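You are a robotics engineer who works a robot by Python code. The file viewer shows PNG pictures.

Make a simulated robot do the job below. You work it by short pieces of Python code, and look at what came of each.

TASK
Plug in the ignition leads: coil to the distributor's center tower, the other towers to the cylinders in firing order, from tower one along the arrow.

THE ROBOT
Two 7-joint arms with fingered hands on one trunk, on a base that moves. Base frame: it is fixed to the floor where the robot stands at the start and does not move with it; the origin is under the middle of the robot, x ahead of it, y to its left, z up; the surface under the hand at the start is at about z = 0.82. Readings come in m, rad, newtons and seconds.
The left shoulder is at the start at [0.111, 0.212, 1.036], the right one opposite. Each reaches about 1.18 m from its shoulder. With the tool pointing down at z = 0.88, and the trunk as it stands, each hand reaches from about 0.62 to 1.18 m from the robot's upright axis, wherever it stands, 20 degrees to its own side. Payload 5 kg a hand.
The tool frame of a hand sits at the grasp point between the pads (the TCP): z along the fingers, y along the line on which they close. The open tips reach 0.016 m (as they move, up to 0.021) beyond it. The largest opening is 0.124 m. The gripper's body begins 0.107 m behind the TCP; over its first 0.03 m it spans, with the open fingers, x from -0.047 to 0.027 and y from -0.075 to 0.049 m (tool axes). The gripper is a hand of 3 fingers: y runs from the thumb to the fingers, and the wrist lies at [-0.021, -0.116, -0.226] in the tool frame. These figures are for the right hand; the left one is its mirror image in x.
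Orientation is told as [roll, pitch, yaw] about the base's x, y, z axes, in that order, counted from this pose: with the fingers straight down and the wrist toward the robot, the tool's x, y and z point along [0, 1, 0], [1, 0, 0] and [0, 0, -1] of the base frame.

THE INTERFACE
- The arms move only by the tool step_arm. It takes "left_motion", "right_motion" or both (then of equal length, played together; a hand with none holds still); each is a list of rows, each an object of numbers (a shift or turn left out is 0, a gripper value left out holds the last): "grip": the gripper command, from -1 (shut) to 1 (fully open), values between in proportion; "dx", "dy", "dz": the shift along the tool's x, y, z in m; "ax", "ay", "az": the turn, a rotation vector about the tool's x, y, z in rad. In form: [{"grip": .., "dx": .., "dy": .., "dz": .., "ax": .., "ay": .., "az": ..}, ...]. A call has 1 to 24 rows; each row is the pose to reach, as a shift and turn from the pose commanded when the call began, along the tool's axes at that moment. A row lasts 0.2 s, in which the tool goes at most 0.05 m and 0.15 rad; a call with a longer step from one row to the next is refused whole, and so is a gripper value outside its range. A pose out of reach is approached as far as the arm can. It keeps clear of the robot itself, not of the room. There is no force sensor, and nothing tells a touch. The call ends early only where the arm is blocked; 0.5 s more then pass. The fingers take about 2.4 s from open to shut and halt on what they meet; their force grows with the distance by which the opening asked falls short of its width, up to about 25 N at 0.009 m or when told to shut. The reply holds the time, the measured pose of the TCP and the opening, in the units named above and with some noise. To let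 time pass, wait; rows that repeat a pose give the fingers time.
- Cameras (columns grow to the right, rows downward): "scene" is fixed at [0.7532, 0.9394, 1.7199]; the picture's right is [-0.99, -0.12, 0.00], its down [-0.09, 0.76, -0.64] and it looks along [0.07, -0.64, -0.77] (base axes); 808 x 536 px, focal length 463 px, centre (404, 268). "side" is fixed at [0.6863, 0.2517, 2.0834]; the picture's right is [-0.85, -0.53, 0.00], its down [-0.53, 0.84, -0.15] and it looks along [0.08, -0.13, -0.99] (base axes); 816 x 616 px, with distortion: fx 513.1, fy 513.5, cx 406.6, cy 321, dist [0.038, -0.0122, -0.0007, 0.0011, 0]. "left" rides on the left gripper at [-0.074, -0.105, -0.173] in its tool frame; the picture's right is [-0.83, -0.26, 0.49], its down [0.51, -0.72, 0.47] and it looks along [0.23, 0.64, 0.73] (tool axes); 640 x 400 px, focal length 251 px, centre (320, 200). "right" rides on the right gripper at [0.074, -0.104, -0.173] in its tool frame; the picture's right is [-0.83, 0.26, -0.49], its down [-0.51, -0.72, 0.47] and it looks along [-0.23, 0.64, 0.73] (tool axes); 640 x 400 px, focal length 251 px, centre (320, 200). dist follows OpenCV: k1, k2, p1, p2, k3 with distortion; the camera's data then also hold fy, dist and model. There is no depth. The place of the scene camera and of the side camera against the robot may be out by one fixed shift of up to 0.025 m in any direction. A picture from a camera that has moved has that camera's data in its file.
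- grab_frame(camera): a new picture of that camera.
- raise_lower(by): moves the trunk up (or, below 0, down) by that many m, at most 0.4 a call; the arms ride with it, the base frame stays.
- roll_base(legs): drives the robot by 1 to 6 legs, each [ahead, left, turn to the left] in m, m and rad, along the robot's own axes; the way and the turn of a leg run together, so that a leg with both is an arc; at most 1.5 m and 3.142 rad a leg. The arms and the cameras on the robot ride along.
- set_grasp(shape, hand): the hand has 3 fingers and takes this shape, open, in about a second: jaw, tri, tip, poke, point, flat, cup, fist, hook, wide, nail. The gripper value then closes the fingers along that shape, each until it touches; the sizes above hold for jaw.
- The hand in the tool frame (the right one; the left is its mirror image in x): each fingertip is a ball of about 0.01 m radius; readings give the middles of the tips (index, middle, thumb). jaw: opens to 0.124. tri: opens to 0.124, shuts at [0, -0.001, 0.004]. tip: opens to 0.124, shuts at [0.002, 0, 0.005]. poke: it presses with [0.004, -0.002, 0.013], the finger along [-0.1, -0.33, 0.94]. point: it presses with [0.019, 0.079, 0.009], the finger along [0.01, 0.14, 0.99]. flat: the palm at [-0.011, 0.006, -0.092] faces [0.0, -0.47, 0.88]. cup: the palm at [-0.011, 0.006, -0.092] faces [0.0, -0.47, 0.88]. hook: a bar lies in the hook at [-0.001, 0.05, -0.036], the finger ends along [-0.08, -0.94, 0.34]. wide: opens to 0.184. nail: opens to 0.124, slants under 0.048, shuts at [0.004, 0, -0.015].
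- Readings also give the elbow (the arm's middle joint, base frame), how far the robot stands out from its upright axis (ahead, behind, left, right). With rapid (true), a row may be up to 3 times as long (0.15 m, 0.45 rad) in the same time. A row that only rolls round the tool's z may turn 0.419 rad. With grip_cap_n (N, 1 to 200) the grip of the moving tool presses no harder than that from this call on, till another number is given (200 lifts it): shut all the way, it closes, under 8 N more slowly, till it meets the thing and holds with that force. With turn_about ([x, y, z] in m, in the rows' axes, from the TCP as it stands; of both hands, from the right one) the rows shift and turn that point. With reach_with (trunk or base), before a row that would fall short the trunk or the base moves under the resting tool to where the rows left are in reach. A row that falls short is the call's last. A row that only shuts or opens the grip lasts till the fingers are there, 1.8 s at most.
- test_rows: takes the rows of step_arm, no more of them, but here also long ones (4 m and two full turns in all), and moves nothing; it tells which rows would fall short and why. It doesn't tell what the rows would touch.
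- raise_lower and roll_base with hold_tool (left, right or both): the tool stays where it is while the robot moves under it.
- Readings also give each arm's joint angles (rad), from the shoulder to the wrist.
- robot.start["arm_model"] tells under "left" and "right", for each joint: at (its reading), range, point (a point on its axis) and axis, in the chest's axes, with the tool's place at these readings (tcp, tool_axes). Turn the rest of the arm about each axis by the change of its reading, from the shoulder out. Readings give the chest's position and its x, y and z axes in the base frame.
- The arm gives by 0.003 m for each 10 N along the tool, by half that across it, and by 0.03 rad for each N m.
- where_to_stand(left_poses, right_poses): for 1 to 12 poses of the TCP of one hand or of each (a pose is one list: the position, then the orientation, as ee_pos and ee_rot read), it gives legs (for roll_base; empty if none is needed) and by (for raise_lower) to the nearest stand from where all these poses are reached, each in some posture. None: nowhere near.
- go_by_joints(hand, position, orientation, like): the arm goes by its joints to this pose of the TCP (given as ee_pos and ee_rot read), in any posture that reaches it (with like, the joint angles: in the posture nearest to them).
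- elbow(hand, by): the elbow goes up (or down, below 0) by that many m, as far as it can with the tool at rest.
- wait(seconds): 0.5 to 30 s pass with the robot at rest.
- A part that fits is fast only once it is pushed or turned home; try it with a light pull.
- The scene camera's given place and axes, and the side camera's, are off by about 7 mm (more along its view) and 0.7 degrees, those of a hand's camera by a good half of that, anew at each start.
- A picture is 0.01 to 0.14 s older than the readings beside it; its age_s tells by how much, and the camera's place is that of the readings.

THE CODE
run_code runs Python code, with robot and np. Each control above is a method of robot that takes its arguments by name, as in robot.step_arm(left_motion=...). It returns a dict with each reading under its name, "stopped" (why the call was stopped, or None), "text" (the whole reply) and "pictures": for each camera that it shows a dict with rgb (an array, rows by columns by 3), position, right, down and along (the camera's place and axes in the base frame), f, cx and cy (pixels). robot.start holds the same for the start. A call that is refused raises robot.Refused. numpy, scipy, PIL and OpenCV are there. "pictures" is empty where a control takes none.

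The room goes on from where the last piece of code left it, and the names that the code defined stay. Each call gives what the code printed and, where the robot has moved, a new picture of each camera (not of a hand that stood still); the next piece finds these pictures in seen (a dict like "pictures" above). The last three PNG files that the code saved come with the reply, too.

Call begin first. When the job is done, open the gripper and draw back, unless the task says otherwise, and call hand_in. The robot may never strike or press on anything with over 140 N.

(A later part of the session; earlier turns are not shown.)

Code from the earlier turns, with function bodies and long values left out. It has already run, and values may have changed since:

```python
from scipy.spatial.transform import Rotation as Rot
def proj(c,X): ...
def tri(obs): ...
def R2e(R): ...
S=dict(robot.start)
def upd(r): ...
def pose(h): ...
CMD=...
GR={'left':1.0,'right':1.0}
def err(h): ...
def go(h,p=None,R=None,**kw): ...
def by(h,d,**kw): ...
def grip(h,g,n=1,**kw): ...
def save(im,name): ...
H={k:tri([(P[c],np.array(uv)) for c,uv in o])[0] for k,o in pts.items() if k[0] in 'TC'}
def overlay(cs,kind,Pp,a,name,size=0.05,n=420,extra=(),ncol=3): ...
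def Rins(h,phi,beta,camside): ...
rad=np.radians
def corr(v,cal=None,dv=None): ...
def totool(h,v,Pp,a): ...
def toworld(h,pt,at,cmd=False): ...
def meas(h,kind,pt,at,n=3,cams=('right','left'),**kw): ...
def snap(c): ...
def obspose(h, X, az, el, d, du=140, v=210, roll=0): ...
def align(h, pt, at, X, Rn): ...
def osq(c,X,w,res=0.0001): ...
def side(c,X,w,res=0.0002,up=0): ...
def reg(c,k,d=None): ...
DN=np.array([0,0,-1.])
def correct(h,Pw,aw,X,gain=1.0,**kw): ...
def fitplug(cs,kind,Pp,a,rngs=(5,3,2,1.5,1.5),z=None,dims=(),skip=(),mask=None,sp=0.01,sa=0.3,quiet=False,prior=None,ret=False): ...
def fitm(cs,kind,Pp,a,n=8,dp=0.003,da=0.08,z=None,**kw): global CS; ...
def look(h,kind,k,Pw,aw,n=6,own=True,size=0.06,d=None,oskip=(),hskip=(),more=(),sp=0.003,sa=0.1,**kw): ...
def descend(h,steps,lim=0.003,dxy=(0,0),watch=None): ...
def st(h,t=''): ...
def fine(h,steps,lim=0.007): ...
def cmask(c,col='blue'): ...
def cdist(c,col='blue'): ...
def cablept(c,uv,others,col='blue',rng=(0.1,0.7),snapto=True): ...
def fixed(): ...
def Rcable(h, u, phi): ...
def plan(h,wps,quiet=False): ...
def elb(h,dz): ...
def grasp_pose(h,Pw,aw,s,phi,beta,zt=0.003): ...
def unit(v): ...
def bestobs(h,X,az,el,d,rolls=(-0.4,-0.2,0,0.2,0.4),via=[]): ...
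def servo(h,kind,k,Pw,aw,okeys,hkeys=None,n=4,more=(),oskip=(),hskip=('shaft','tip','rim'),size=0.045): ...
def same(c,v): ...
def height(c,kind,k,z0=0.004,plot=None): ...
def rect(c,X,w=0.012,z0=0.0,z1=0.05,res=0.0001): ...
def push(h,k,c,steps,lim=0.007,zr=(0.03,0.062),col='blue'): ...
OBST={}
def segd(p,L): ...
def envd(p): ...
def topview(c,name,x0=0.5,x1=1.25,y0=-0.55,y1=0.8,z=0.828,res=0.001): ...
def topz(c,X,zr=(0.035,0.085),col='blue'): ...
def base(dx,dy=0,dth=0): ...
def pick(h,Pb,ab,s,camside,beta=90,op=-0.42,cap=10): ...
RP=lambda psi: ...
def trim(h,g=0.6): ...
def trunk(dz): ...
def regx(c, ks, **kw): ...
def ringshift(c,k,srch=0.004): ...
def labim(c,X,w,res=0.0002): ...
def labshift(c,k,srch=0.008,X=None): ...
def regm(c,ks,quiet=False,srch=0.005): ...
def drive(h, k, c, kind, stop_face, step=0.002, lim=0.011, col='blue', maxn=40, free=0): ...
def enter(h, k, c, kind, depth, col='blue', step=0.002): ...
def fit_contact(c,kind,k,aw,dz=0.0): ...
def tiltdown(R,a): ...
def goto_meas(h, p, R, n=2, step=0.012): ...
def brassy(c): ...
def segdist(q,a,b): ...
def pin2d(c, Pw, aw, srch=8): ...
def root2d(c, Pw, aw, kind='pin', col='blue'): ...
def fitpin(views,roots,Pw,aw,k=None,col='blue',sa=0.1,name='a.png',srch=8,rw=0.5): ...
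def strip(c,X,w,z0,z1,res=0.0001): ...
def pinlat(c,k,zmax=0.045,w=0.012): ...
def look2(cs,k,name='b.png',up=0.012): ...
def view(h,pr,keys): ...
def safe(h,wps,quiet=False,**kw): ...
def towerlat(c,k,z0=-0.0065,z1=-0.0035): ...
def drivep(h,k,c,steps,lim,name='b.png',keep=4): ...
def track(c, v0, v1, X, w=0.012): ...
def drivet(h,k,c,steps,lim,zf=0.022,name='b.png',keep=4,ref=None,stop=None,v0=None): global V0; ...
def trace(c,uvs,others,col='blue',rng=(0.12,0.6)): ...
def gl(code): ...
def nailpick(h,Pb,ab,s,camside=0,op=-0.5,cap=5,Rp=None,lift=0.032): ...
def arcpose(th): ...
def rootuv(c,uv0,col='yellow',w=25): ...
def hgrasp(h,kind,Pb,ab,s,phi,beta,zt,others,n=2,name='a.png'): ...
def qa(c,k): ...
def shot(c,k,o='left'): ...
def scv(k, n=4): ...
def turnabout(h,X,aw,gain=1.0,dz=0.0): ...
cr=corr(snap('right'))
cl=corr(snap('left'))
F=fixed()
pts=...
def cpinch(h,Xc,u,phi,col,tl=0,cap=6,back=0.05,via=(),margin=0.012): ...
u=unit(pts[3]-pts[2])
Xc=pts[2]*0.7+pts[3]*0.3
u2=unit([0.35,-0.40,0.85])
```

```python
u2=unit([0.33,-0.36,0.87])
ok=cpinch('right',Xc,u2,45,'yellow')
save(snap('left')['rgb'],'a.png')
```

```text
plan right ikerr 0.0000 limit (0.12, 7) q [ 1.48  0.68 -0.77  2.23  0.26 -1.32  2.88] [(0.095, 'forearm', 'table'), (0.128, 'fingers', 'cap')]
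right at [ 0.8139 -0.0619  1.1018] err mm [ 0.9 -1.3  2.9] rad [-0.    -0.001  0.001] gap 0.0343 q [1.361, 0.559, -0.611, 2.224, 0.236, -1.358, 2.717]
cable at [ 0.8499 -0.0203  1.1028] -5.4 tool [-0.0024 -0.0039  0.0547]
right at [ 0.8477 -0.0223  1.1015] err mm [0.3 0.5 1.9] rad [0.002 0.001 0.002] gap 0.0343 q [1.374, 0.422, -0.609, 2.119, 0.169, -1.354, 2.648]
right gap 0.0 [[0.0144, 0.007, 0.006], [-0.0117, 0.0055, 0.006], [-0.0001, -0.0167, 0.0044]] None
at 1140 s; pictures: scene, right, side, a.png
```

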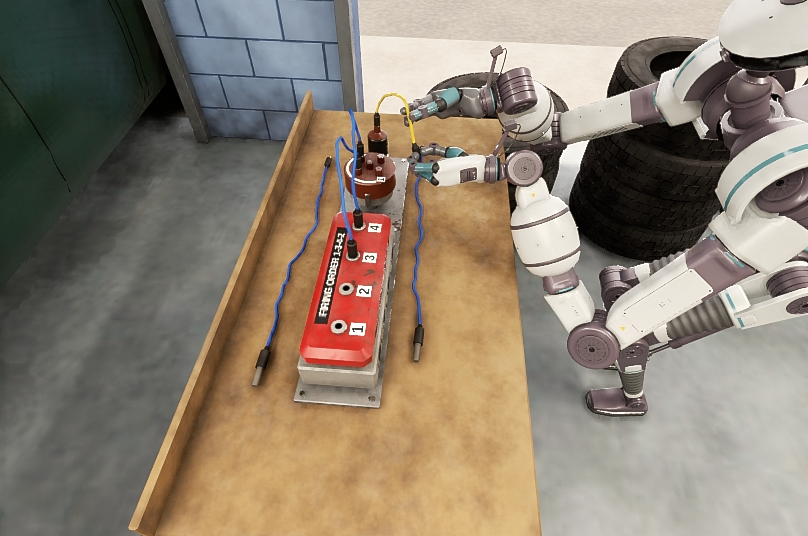

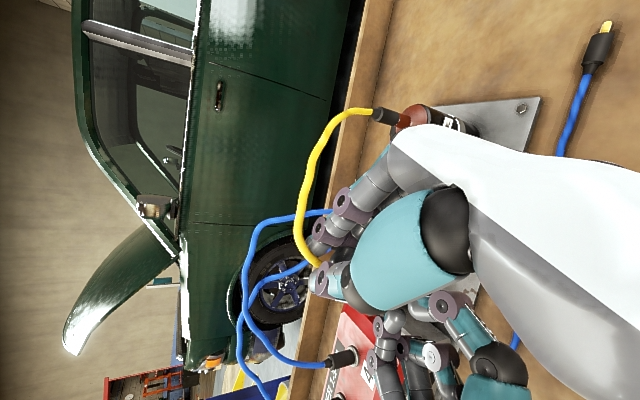

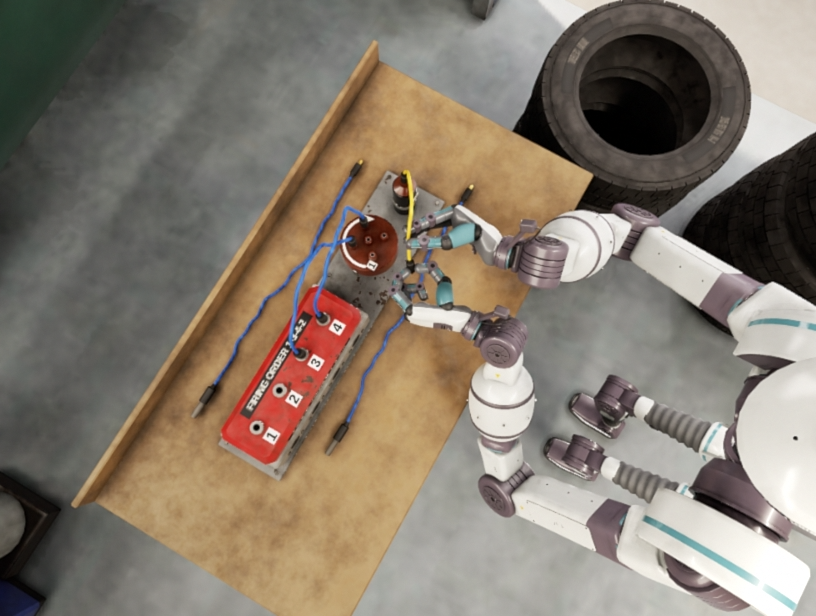

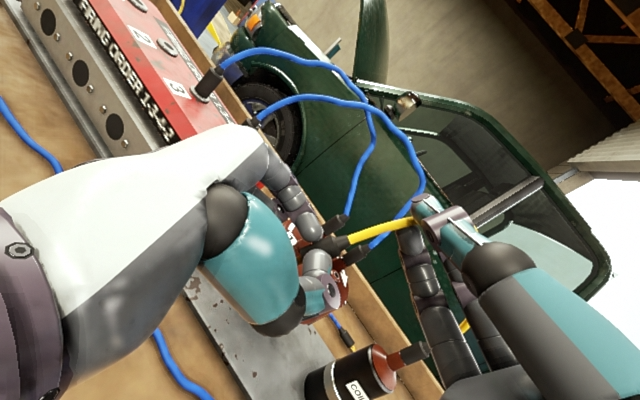

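```python
grip('left',-0.35,2)
p,R=CMD['left'];go('left',p-R[:,2]*0.075+[0,0,-0.02],R,step=0.012)
upd(robot.set_grasp(shape='tri',hand='left'));GR['left']=1
grip('left',-0.4,2)
upd(robot.wait(seconds=0.5))
cl=corr(snap('left'));cr=corr(snap('right'));F=fixed()
save(np.vstack([cl['rgb'],cr['rgb']]),'a.png')
```

```text
left gap 0.0397 [[-0.0039, 0.0305, -0.0142], [0.0119, -0.0027, -0.0569], [-0.0021, -0.0316, -0.016]] None
left at [0.7732 0.053  1.0112] err mm [-1.   0.4  0.8] rad [ 0.    -0.001 -0.001] gap 0.0397 q [0.979, 0.3, -0.52, 2.29, -0.372, -1.264, 2.124]
left gap 0.0386 [[-0.0127, 0.0287, 0.005], [0.0115, 0.0279, 0.0053], [0.0005, -0.0306, 0.0029]] None
at 1148 s; pictures: scene, left, side, a.png
```

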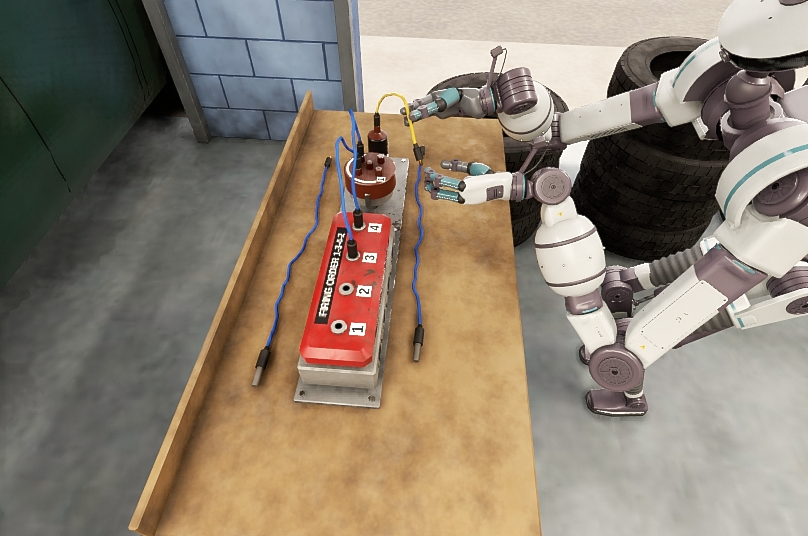

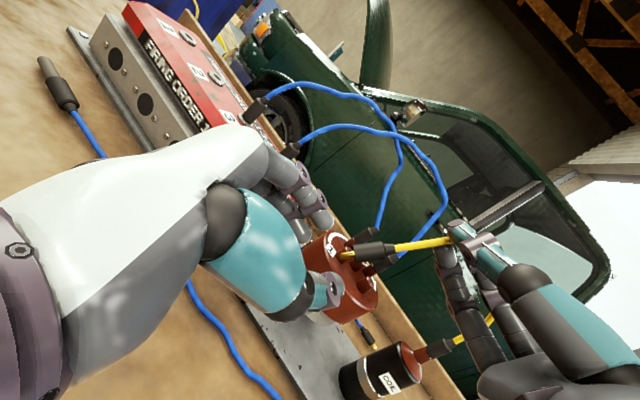

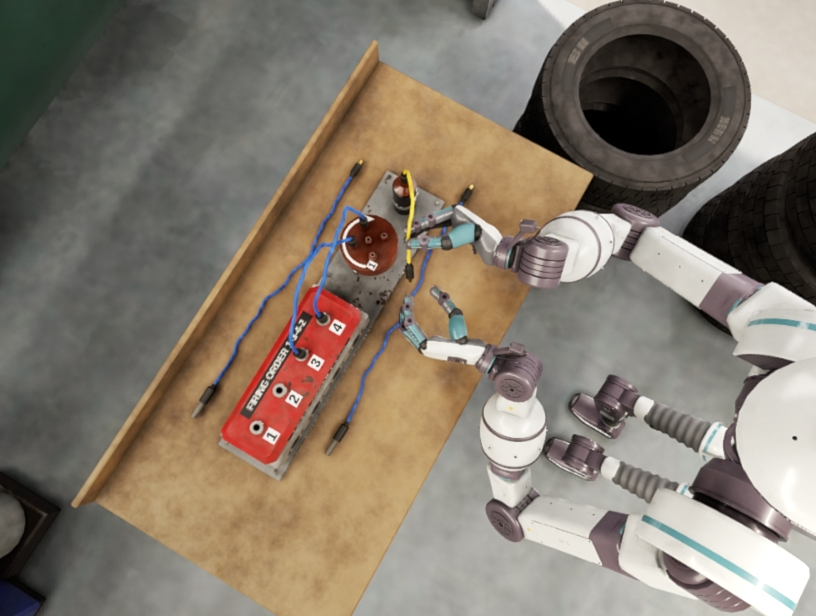

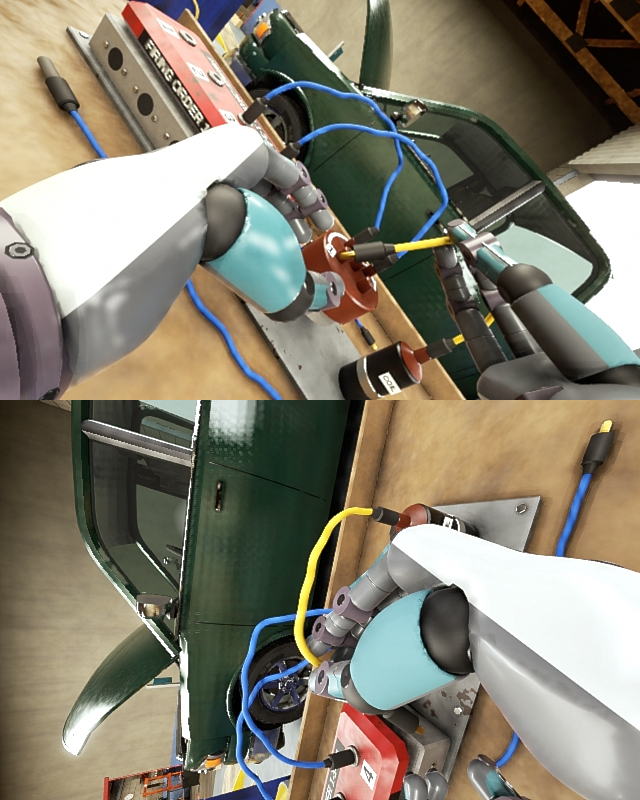

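```python
Xt,r=tri([(cl,(394,249)),(F[1],(410,262))]);Xf,r2=tri([(cl,(355,254)),(F[1],(409.5,277))]);print(Xt,r,Xf,r2,np.linalg.norm(Xt-Xf))
Pb,ab=fitm([cl,dict(F[1],free=0.0015),dict(F[0],free=0.0015)],'pin',Xf,unit(Xf-Xt),n=8,dp=0.002,da=0.1,sp=0.01,sa=0.3)
overlay(CS,'pin',Pb,ab,'a.png',0.05,n=400)
for phi in(-20,-35,-50):
    p,R=grasp_pose('left',Pb,ab,0.016,rad(phi),rad(84),zt=0.002);print(phi,np.round(R[:,2],2),end=' ');plan('left',[(p-R[:,2]*0.045,R),(p,R)])
```

```text
[0.828  0.0096 1.052 ] [array([-0.4, -0.4]), array([ 0.2, -0.2])] [0.8163 0.0283 1.0197] [array([-1.6, -1.7]), array([ 0.6, -0.9])] 0.039133809361944286
score 93.3 pin P [0.8173 0.0271 1.0186] a [-0.3538  0.4509 -0.8195] sd mm [1.1 0.3 0.4] [0.018 0.011 0.014] off [[-0.4, -1.4, 0.3], [0.7, 0.5, -0.5]]
-20 [ 0.8  -0.17 -0.57] plan left ikerr 0.0000 limit (0.1, 6) q [ 1.34  0.16 -0.72  2.06 -0.53 -1.82  1.71] [(0.007, 'forearm', 'table'), (0.074, 'tips', 'cap')]
-35 [ 0.67 -0.39 -0.63] plan left ikerr 0.0000 limit (0.15, 6) q [ 1.37  0.24 -0.63  2.11 -0.17 -1.77  1.69] [(0.008, 'forearm', 'table'), (0.074, 'tips', 'cap')]
-50 [ 0.49 -0.57 -0.66] plan left ikerr 0.0000 limit (0.25, 4) q [ 1.39  0.32 -0.55  2.1   0.21 -1.68  1.67] [(0.01, 'forearm', 'table'), (0.074, 'tips', 'cap')]
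at 1148 s; pictures: a.png
```

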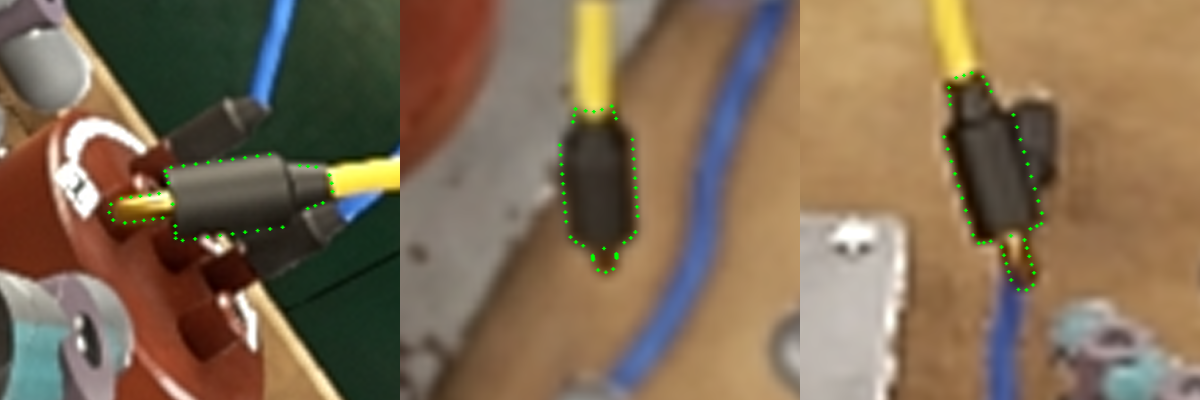

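```python
Xp=pose('right')[0];ax=np.cross(ab,DN);Rr=Rot.from_rotvec(unit(ax)*rad(16)).as_matrix()
go('right',CMD['right'][0]+[0.005,-0.002,0.005],Rr@CMD['right'][1],step=0.005,astep=0.04)
Pb=Xp+Rr@(Pb-Xp)+[0.005,-0.002,0.005];ab=Rr@ab
elb('left',0.07)
upd(robot.wait(seconds=1.0));cl=corr(snap('left'));F=fixed()
Pb,ab=fitm([cl,dict(F[1],free=0.0015),dict(F[0],free=0.0015)],'pin',Pb,ab,n=8,dp=0.003,da=0.08,sp=0.01,sa=0.3)
overlay(CS,'pin',Pb,ab,'b.png',0.05,n=400)
p,R=grasp_pose('left',Pb,ab,0.016,rad(-28),rad(84),zt=0.002)
if safe('left',[(p-R[:,2]*0.045-R[:,0]*-0.01,R)],step=0.015):
    upd(robot.wait(seconds=0.5));cl2=corr(snap('left'));cr=corr(snap('right'));F=fixed()
    Pb,ab=fitm([cl2,dict(cl,free=0.001),dict(F[1],free=0.0015)],'pin',Pb,ab,n=6,dp=0.002,da=0.04,sp=0.01,sa=0.3)
    overlay(CS,'pin',Pb,ab,'a.png',0.05,n=400)
```

```text
right at [ 0.8536 -0.0261  1.1074] err mm [ 1.2 -1.3  2.8] rad [0.002 0.003 0.   ] gap 0.0 q [1.403, 0.487, -0.696, 2.112, 0.028, -1.251, 2.545]
elbow None [0.3554, 0.4264, 0.7862] [1.147, 0.515, -0.737, 2.288, -0.342, -1.361, 2.403] [-0.8  0.6  0.5]
score 91.6 pin P [0.8367 0.0066 1.0117] a [-0.2145  0.2455 -0.9454] sd mm [1.1 0.4 0.5] [0.018 0.013 0.011] off [[-0.5, -1.1, 0.3], [0.2, 0.5, -0.6]]
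plan left ikerr 0.0000 limit (0.28, 6) q [ 1.37  0.37 -0.81  2.19 -0.28 -1.73  2.13] [(0.022, 'forearm', 'table'), (0.093, 'tips', 'cap')]
left at [0.7971 0.0261 1.0381] err mm [-1.4  1.6  1.5] rad [-0.002 -0.003 -0.001] gap 0.039 q [1.372, 0.374, -0.81, 2.201, -0.284, -1.731, 2.122]
score 80.0 pin P [0.8376 0.007  1.0119] a [-0.1998  0.26   -0.9447] sd mm [1.1 0.3 0.7] [0.025 0.009 0.011] off [[0.2, 0.2, 0.3], [0.2, -0.9, 0.3]]
at 1155 s; pictures: scene, right, left, side, b.png, a.png
```

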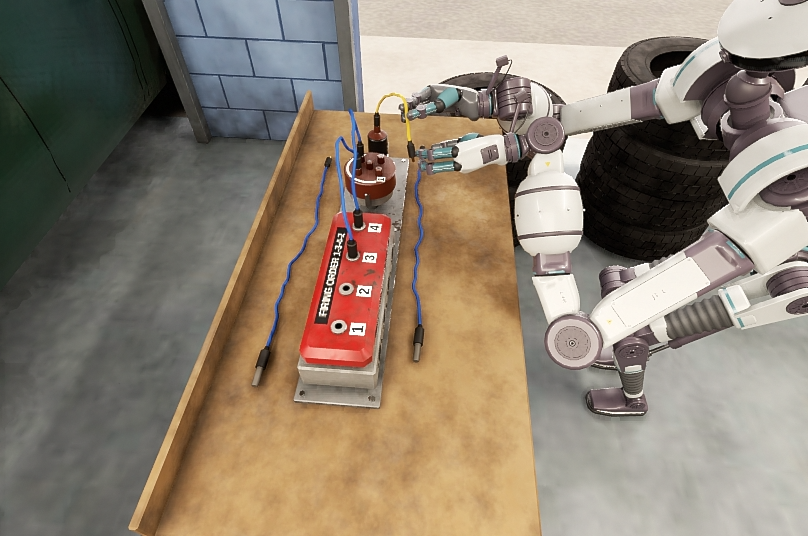

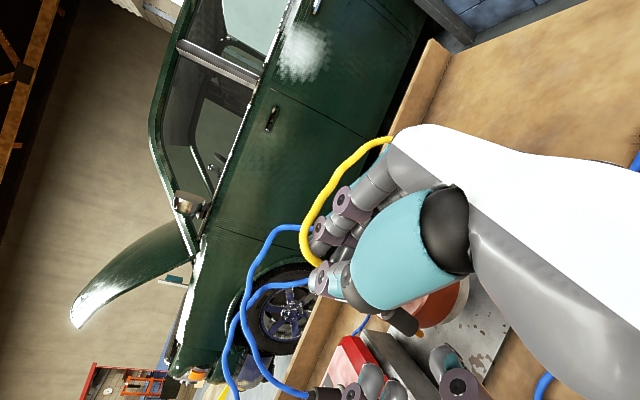

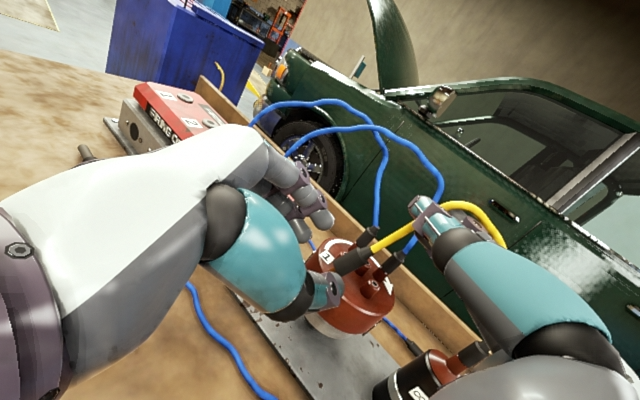

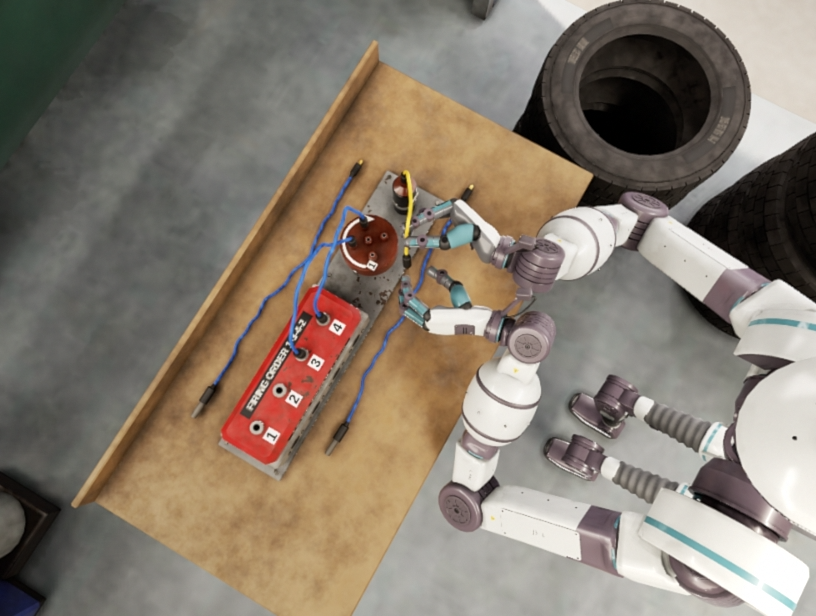

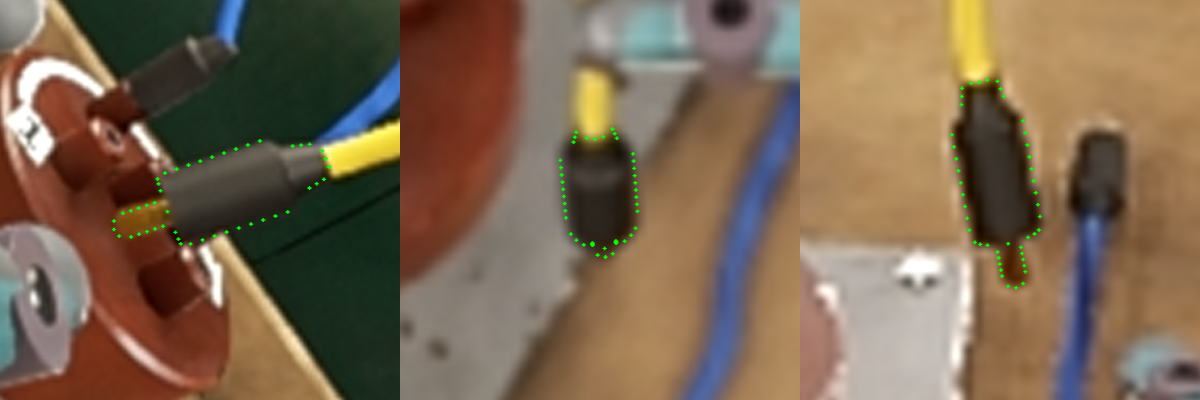

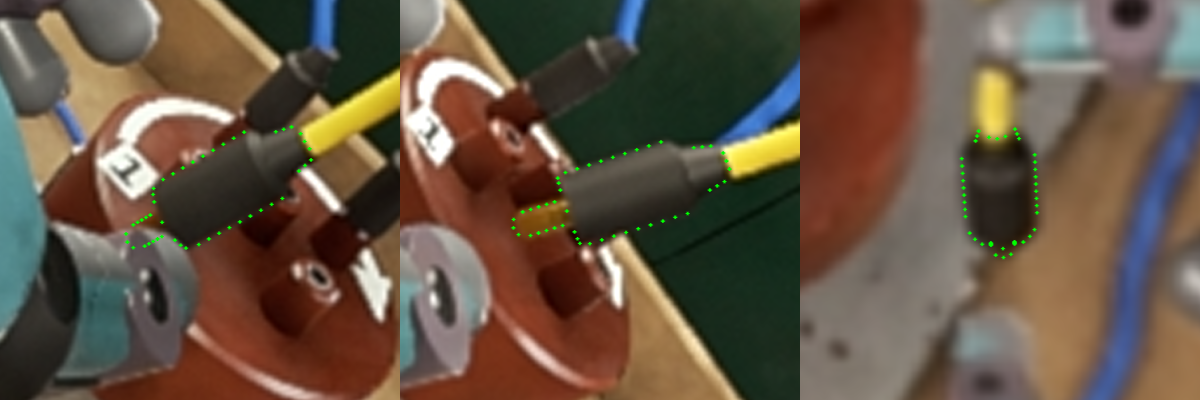

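```python
def hgrasp(h,kind,Pb,ab,s,phi,beta,zt,others,n=2,name='a.png'):
    p,R=grasp_pose(h,Pb,ab,s,rad(phi),rad(beta),zt=zt);want=R.T@(Pb-p)
    if not safe(h,[(p-0.5*err(h)[0],R)],step=0.012,astep=0.05,margin=0.004):return None,None,np.ones(3)
    for i in range(n+1):
        upd(robot.wait(seconds=0.5));c=corr(snap(h));pp,RR=pose(h)
        P3,a3=fitm([c]+[dict(o,free=0.0015) for o in others()],kind,Pb,ab,n=4,dp=0.001,da=0.03,sp=0.003,sa=0.05)
        got=RR.T@(P3-pp);e=got-want;print('in tool',np.round(got,4),np.round(RR.T@a3,3),'off mm',np.round(e*1000,1))
        if (abs(e[0])<0.0013 and abs(e[1])<0.003 and abs(e[2])<0.0015) or i==n or np.linalg.norm(e)>0.008:break
        by(h,0.6*RR@e,step=0.003,quiet=True)
    overlay(CS,kind,P3,a3,name,0.05,n=450,extra=[pp+RR@np.array(t) for t in S[h+'_fingertips']])
    return P3,a3,e
P3,a3,e=hgrasp('left','pin',Pb,ab,0.0162,-28,84,0.002,lambda:[cl2,corr(snap('right')),corr(snap('side'))])
```

```text
plan left ikerr 0.0000 limit (0.32, 6) q [ 1.4   0.33 -0.84  2.07 -0.31 -1.65  2.14] [(0.011, 'forearm', 'table'), (0.058, 'tips', 'cap')]
left at [0.8391 0.001  1.0263] err mm [-0.8 -1.7 -0.9] rad [-0.005  0.002 -0.   ] gap 0.039 q [1.4, 0.333, -0.836, 2.075, -0.305, -1.649, 2.145]
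score 104.0 pin P [0.8386 0.0078 1.0107] a [-0.1897  0.2696 -0.9441] sd mm [1.  0.4 0.8] [0.019 0.008 0.01 ] off [[-0.2, 0.5, -0.7], [-0.7, -1.5, -1.2], [0.7, 0.3, 0.1]]
in tool [0.0164 0.0034 0.0032] [0.994 0.018 0.108] off mm [ 0.3  3.4 -0.5]
score 107.8 pin P [0.8391 0.007  1.0112] a [-0.2037  0.2734 -0.9401] sd mm [1.  0.3 0.8] [0.019 0.007 0.01 ] off [[0.2, -0.3, 0.0], [-0.2, -2.1, -0.7], [1.3, -0.4, 0.4]]
in tool [0.0169 0.0008 0.0055] [0.996 0.015 0.093] off mm [0.8 0.8 1.8]
score 104.8 pin P [0.839  0.0074 1.0121] a [-0.2101  0.2728 -0.9389] sd mm [1.1 0.3 0.8] [0.019 0.008 0.01 ] off [[0.5, 0.0, 0.8], [-0.1, -1.4, -0.1], [1.3, -0.2, 0.3]]
in tool [ 0.016  -0.0011  0.0036] [0.996 0.012 0.088] off mm [-0.1 -1.1 -0.1]
at 1160 s; pictures: scene, left, side, a.png
```

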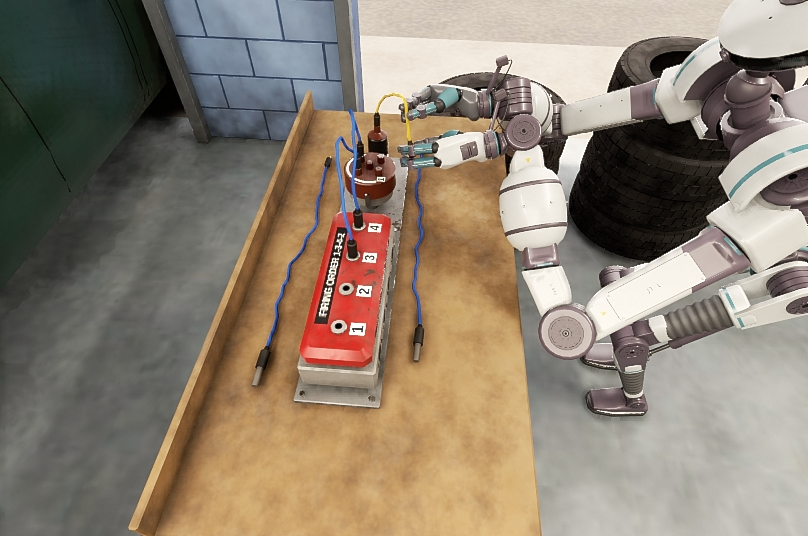

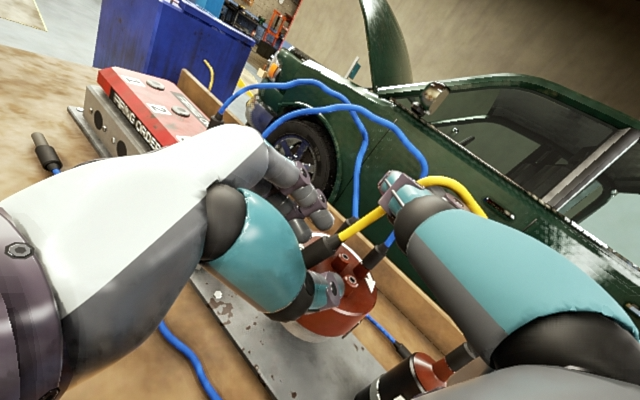

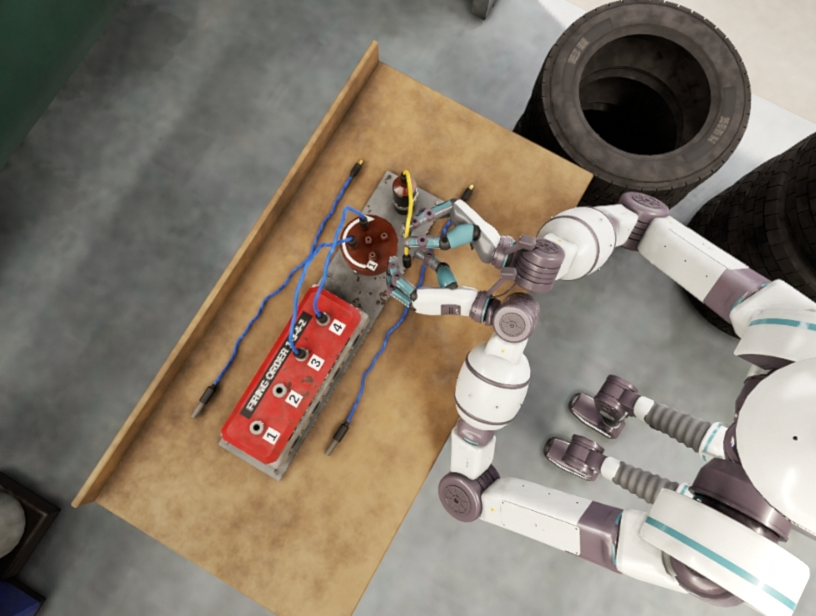

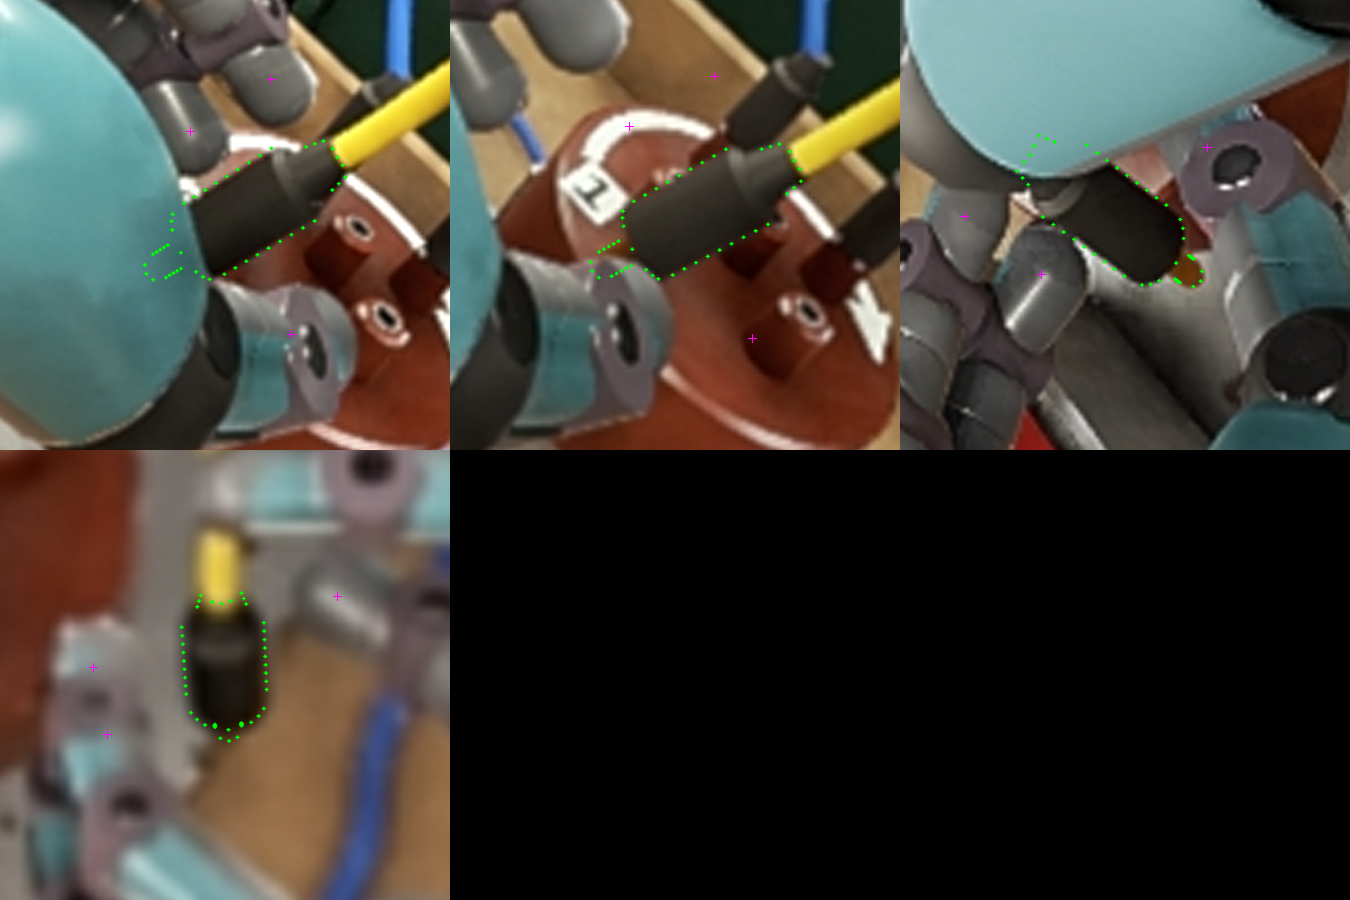

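```python
grip('left',-1,3,grip_cap_n=8);grip('left',-1,2,grip_cap_n=18)
grip('right',-0.45,2)
p,R=CMD['right'];go('right',p-R[:,2]*0.07+[0,-0.02,0],R,step=0.015)
pt=np.array([0.016,-0.001,0.0036]);at=unit([0.996,0.0,0.088])
p1,R1=align('left',pt,at,H['TC']+[0,0,0.027],Rins('left',rad(-5),rad(85),0))
plan('left',[(np.array([0.86,0,1.05]),R1),(p1+[-0.02,0,0.01],R1),(p1,R1),(p1-[0,0,0.021],R1)])
XC=H['TC']+[0,0,0.008]
for az,d_ in[(-122,0.36),(-100,0.38),(-80,0.38)]:bestobs('right',XC,az,14,d_,rolls=(-0.3,0,0.3),via=[(np.array([0.82,-0.25,1.13]),CMD['right'][1])])
```

```text
left gap 0.0129 [[-0.0118, 0.0142, 0.0056], [0.0123, 0.0126, 0.0052], [0.0002, -0.0195, 0.0022]] None
left gap 0.0124 [[-0.0128, 0.0127, 0.0049], [0.0117, 0.0118, 0.0048], [-0.0016, -0.0187, 0.0029]] None
right gap 0.0362 [[0.0118, 0.0296, 0.0043], [-0.0113, 0.027, 0.0047], [0.0004, -0.0283, 0.0033]] None
right at [ 0.8036 -0.096   1.1094] err mm [ 1.2 -2.2  3.9] rad [0.    0.002 0.   ] gap 0.0343 q [1.307, 0.649, -0.599, 2.267, 0.119, -1.246, 2.55]
plan left ikerr 0.0000 limit (0.22, 6) q [ 1.43  0.12 -0.89  1.61 -0.75 -1.62  2.64] [(-0.025, 'forearm', 'table'), (0.001, 'fingers', 'towers')]
-122 -0.3 [ 0.944 -0.189  1.083] [-0.53 -0.87  1.32] plan right ikerr 0.0000 limit (0.27, 4) q [ 1.96  0.97 -1.3   1.54 -0.33  0.36  1.47] [(0.087, 'tips', 'coil'), (0.094, 'thumb', 'coil')]
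-122 0 [ 0.95  -0.201  1.053] [-0.07 -0.9   0.89] plan right ikerr 0.0000 limit (0.27, 4) q [ 2.08  0.99 -1.52  1.52 -0.06  0.3   1.53] [(0.058, 'tips', 'coil'), (0.075, 'thumb', 'coil')]
-122 0.3 [ 0.947 -0.209  1.02 ] [ 0.35 -0.81  0.49] plan right ikerr 0.0000 limit (0.27, 4) q [ 2.19  0.99 -1.74  1.52  0.23  0.25  1.57] [(0.029, 'tips', 'coil'), (0.063, 'thumb', 'coil')]
-100 -0.3 [ 1.011 -0.194  1.088] [-0.53 -0.87  1.71] plan right ikerr 0.0000 limit (0.27, 4) q [ 1.95  0.62 -1.05  0.83 -0.45  1.15  1.42] [(0.1, 'tips', 'coil'), (0.101, 'thumb', 'coil')]
-100 0 [ 1.021 -0.204  1.058] [-0.07 -0.9   1.27] plan right ikerr 0.0000 limit (0.27, 4) q [ 2.03  0.63 -1.31  0.78 -0.26  1.09  1.6 ] [(0.079, 'tips', 'coil'), (0.088, 'thumb', 'coil')]
-100 0.3 [ 1.021 -0.212  1.025] [ 0.35 -0.81  0.88] plan right ikerr 0.0000 limit (0.27, 4) q [ 2.11  0.64 -1.59  0.77 -0.05  1.03  1.78] [(0.058, 'tips', 'coil'), (0.076, 'thumb', 'coil')]
-80 -0.3 [ 1.073 -0.16   1.088] [-0.53 -0.87  2.05] plan right ikerr 0.0653 limit (0.12, 4) q [ 2.12  0.27 -1.05  0.16 -0.49  1.63  1.25] [(0.085, 'forearm', 'table'), (0.091, 'thumb', 'coil')]
-80 0 [ 1.085 -0.166  1.058] [-0.07 -0.9   1.62] plan right ikerr 0.0719 limit (0.12, 4) q [ 2.11  0.28 -1.28  0.16 -0.31  1.54  1.49] [(0.081, 'thumb', 'coil'), (0.09, 'tips', 'coil')]
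-80 0.3 [ 1.089 -0.173  1.025] [ 0.35 -0.81  1.23] plan right ikerr 0.0739 limit (0.12, 4) q [ 2.11  0.29 -1.53  0.16 -0.13  1.47  1.73] [(0.071, 'thumb', 'coil'), (0.071, 'tips', 'coil')]
at 1167 s; pictures: scene, right, left, side
```

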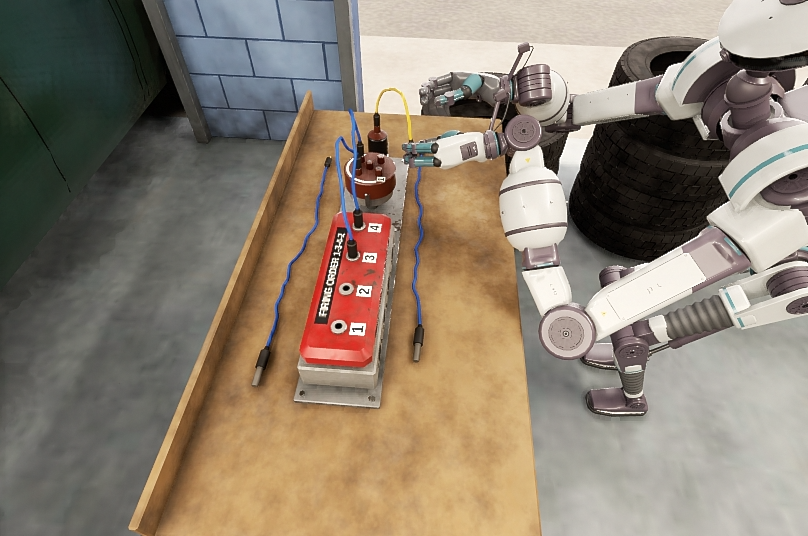

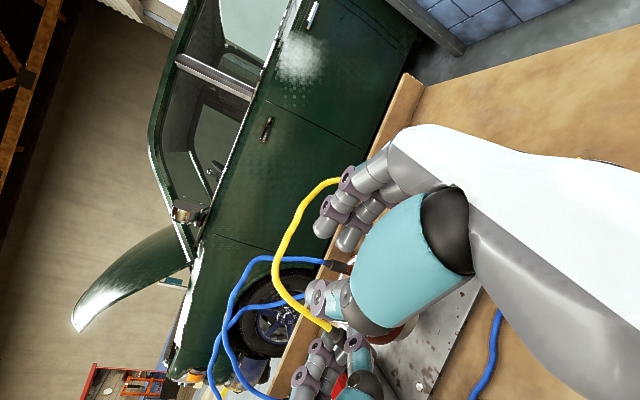

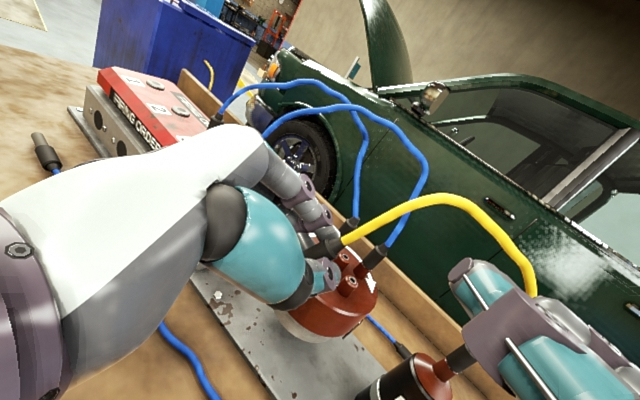

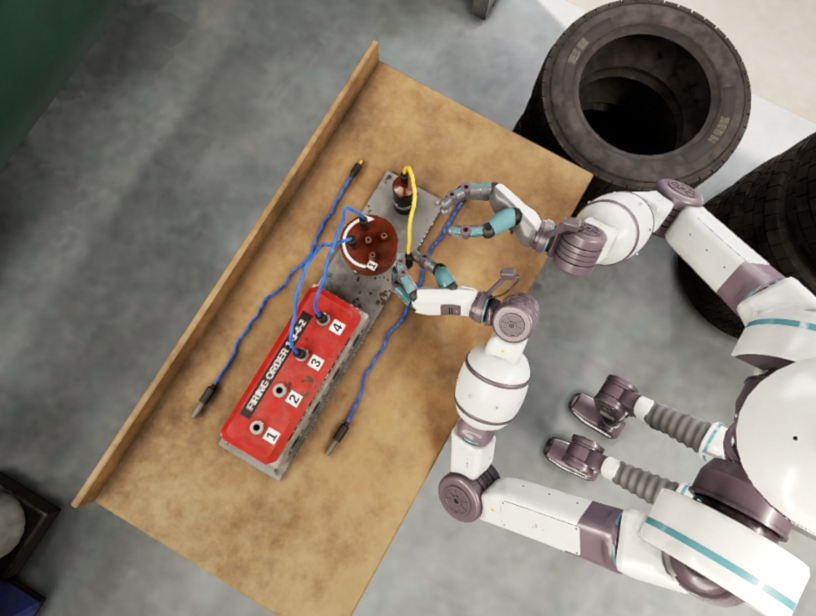

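```python
import inspect
upd(robot.wait(seconds=0.5))
cs_={k:snap(k) for k in('scene','side','left','right')}
from PIL import Image
save(cs_['scene']['rgb'],'a.png');save(cs_['side']['rgb'],'b.png');save(np.hstack([cs_['left']['rgb'],cs_['right']['rgb']]),'c.png')
for h in('left','right'):print(h,pose(h)[0],S[h+'_ee_rot'],S[h+'_joint angles'],S[h+'_elbow'],S[h+'_finger_gap'])
print(S['chest position'],S['trunk travel left (down, up)'],S['robot x, y, heading'])
```

```text
left [0.8411 0.0053 1.0284] [-1.161, -0.131, 1.061] [1.4, 0.337, -0.831, 2.073, -0.302, -1.644, 2.143] [0.4579, 0.3431, 0.8373] 0.0094
right [ 0.8036 -0.0958  1.1093] [1.557, 0.232, -0.797] [1.307, 0.648, -0.599, 2.265, 0.117, -1.246, 2.55] [0.3902, -0.4854, 0.8567] 0.0343
[0.089, -0.0, 1.1458] [-0.326, 0.237] [0.0183, 0.002, -0.003]
at 1167 s; pictures: scene, side, a.png, b.png, c.png
```

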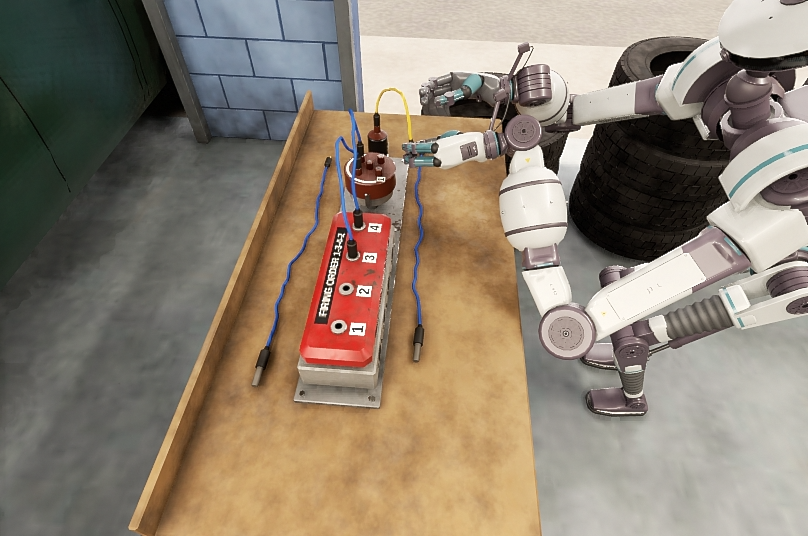

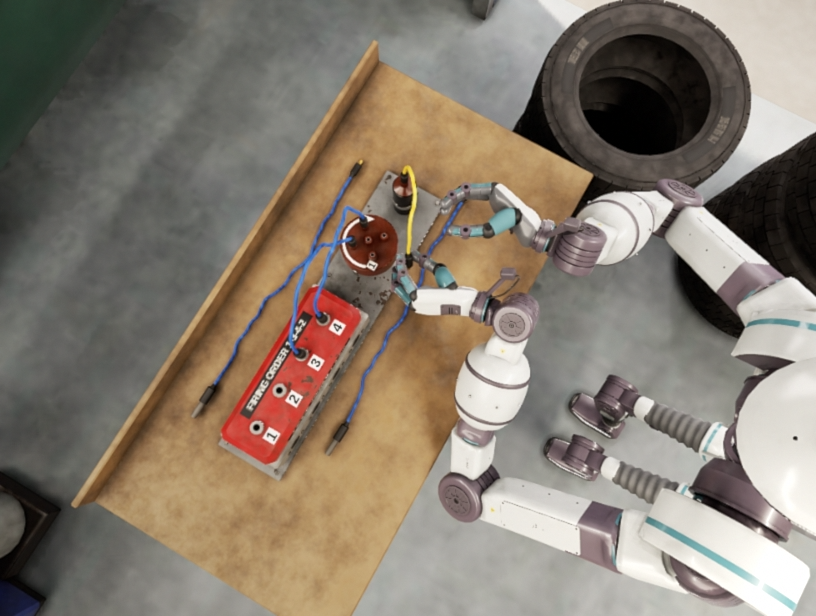

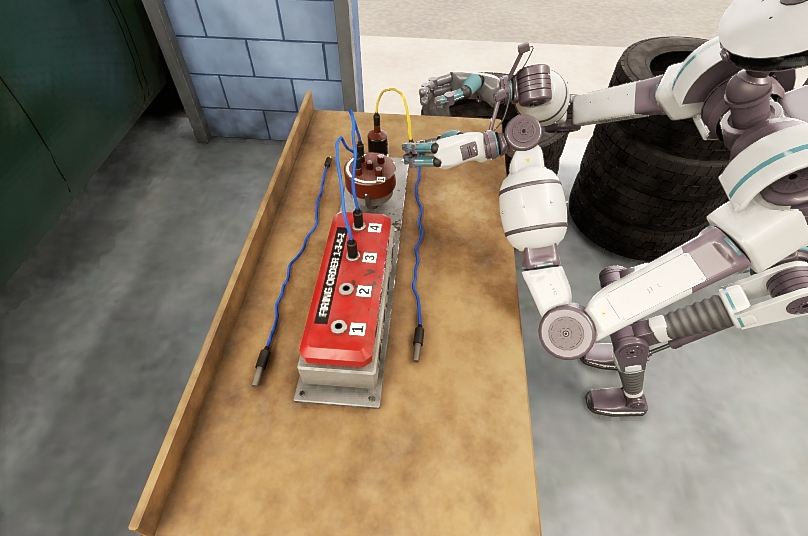

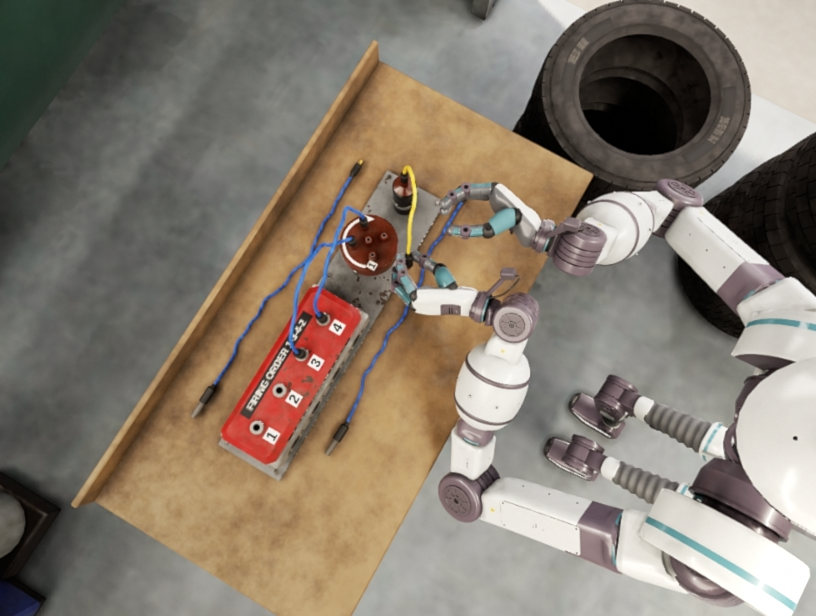

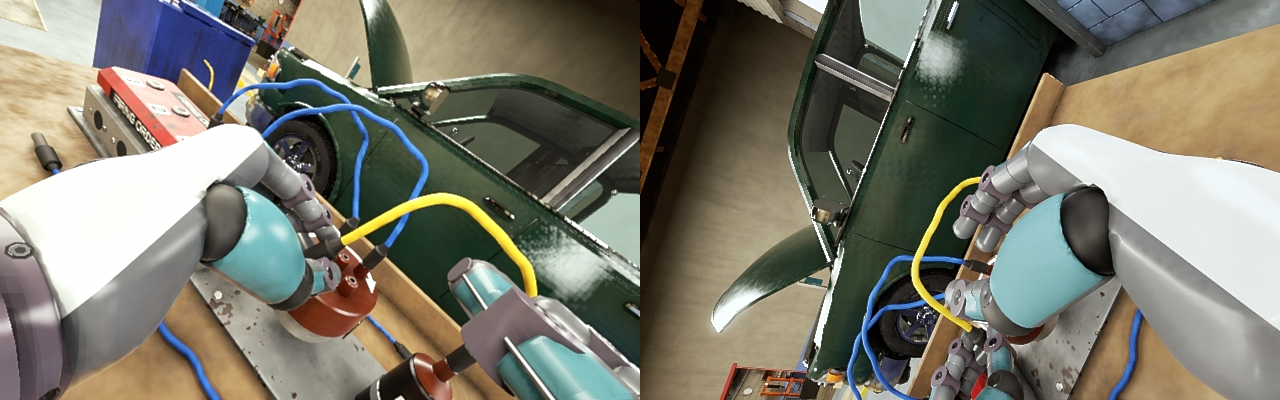

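```python
OBST['Y']=np.array([[0.95,-0.1623,0.98],[0.95,-0.1623,1.02],[0.95,-0.16,1.07],[0.945,-0.13,1.115],[0.935,-0.08,1.125]])
XC=H['TC']+[0,0,0.008]
via=[(np.array([0.80,-0.22,1.13]),CMD['right'][1])]
for az,d in((-135,0.36),(-128,0.38),(-120,0.40),(-100,0.40),(-95,0.42)):
    bestobs('right',XC,az,14,d,rolls=(-0.3,0,0.3),via=via)
print(p1,R2e(R1));plan('left',[(p1,R1)])
```

```text
-135 -0.3 [ 0.902 -0.184  1.083] [-0.53 -0.87  1.09] plan right ikerr 0.0000 limit (0.24, 4) q [ 2.07  1.08 -1.48  1.83  0.04 -0.07  1.16] [(0.033, 'tips', 'cableY'), (0.042, 'fingers', 'cableY')]
-135 0 [ 0.905 -0.197  1.053] [-0.07 -0.9   0.66] plan right ikerr 0.0000 limit (0.24, 4) q [ 1.99  1.09 -1.42  1.82  0.26 -0.12  1.19] [(0.036, 'tips', 'cableY'), (0.037, 'fingers', 'cableY')]
-135 0.3 [ 0.901 -0.204  1.02 ] [ 0.35 -0.81  0.27] plan right ikerr 0.0000 limit (0.24, 4) q [ 1.87  1.09 -1.32  1.82  0.45 -0.2   1.23] [(0.037, 'fingers', 'cableY'), (0.04, 'tips', 'coil')]
-128 -0.3 [ 0.913 -0.203  1.088] [-0.53 -0.87  1.22] plan right ikerr 0.0000 limit (0.24, 4) q [ 2.05  1.07 -1.43  1.7  -0.21  0.18  1.41] [(0.038, 'tips', 'cableY'), (0.051, 'fingers', 'cableY')]
-128 0 [ 0.917 -0.216  1.058] [-0.07 -0.9   0.78] plan right ikerr 0.0000 limit (0.24, 4) q [ 2.12  1.08 -1.57  1.69  0.08  0.12  1.42] [(0.042, 'tips', 'cableY'), (0.046, 'fingers', 'cableY')]
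-128 0.3 [ 0.914 -0.224  1.025] [ 0.35 -0.81  0.39] plan right ikerr 0.0000 limit (0.24, 4) q [ 2.17  1.09 -1.69  1.69  0.39  0.07  1.4 ] [(0.047, 'fingers', 'cableY'), (0.048, 'tips', 'coil')]
-120 -0.3 [ 0.931 -0.222  1.093] [-0.53 -0.87  1.36] plan right ikerr 0.0000 limit (0.24, 4) q [ 1.91  1.01 -1.21  1.52 -0.38  0.47  1.51] [(0.047, 'tips', 'cableY'), (0.061, 'fingers', 'cableY')]
-120 0 [ 0.938 -0.235  1.062] [-0.07 -0.9   0.92] plan right ikerr 0.0000 limit (0.24, 4) q [ 2.06  1.03 -1.48  1.5  -0.13  0.4   1.6 ] [(0.053, 'tips', 'cableY'), (0.057, 'fingers', 'cableY')]
-120 0.3 [ 0.935 -0.243  1.03 ] [ 0.35 -0.81  0.53] plan right ikerr 0.0000 limit (0.24, 4) q [ 2.21  1.03 -1.75  1.5   0.15  0.34  1.66] [(0.059, 'tips', 'coil'), (0.06, 'fingers', 'cableY')]
-100 -0.3 [ 1.007 -0.214  1.093] [-0.53 -0.87  1.71] plan right ikerr 0.0000 limit (0.24, 4) q [ 1.95  0.63 -1.02  0.82 -0.48  1.19  1.43] [(0.042, 'tips', 'cableY'), (0.063, 'fingers', 'cableY')]
-100 0 [ 1.018 -0.223  1.062] [-0.07 -0.9   1.27] plan right ikerr 0.0000 limit (0.24, 4) q [ 2.02  0.64 -1.28  0.76 -0.29  1.12  1.61] [(0.042, 'tips', 'cableY'), (0.069, 'fingers', 'cableY')]
-100 0.3 [ 1.018 -0.231  1.03 ] [ 0.35 -0.81  0.88] plan right ikerr 0.0000 limit (0.24, 4) q [ 2.1   0.66 -1.57  0.76 -0.08  1.06  1.8 ] [(0.045, 'tips', 'cableY'), (0.07, 'fingers', 'cableY')]
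-95 -0.3 [ 1.024 -0.227  1.098] [-0.53 -0.87  1.79] plan right ikerr 0.0000 limit (0.24, 4) q [ 2.05  0.47 -1.02  0.43 -0.49  1.47  1.35] [(0.053, 'tips', 'cableY'), (0.083, 'fingers', 'cableY')]
-95 0 [ 1.035 -0.235  1.067] [-0.07 -0.9   1.36] plan right ikerr 0.0000 limit (0.2, 4) q [ 2.11  0.4  -1.28  0.23 -0.3   1.48  1.54] [(0.051, 'tips', 'cableY'), (0.084, 'fingers', 'cableY')]
-95 0.3 [ 1.036 -0.243  1.035] [ 0.35 -0.81  0.97] plan right ikerr 0.0007 limit (0.13, 4) q [ 2.11  0.38 -1.55  0.16 -0.09  1.46  1.77] [(0.053, 'tips', 'cableY'), (0.082, 'fingers', 'cableY')]
[ 0.9427 -0.0012  1.023 ] [-1.4827  0.      1.4835]
plan left ikerr 0.0000 limit (0.37, 6) q [ 1.45  0.12 -0.87  1.63 -0.74 -1.64  2.61] [(-0.019, 'forearm', 'table'), (0.017, 'tips', 'cableD')]
at 1167 s; pictures: none, as the robot has not moved
```

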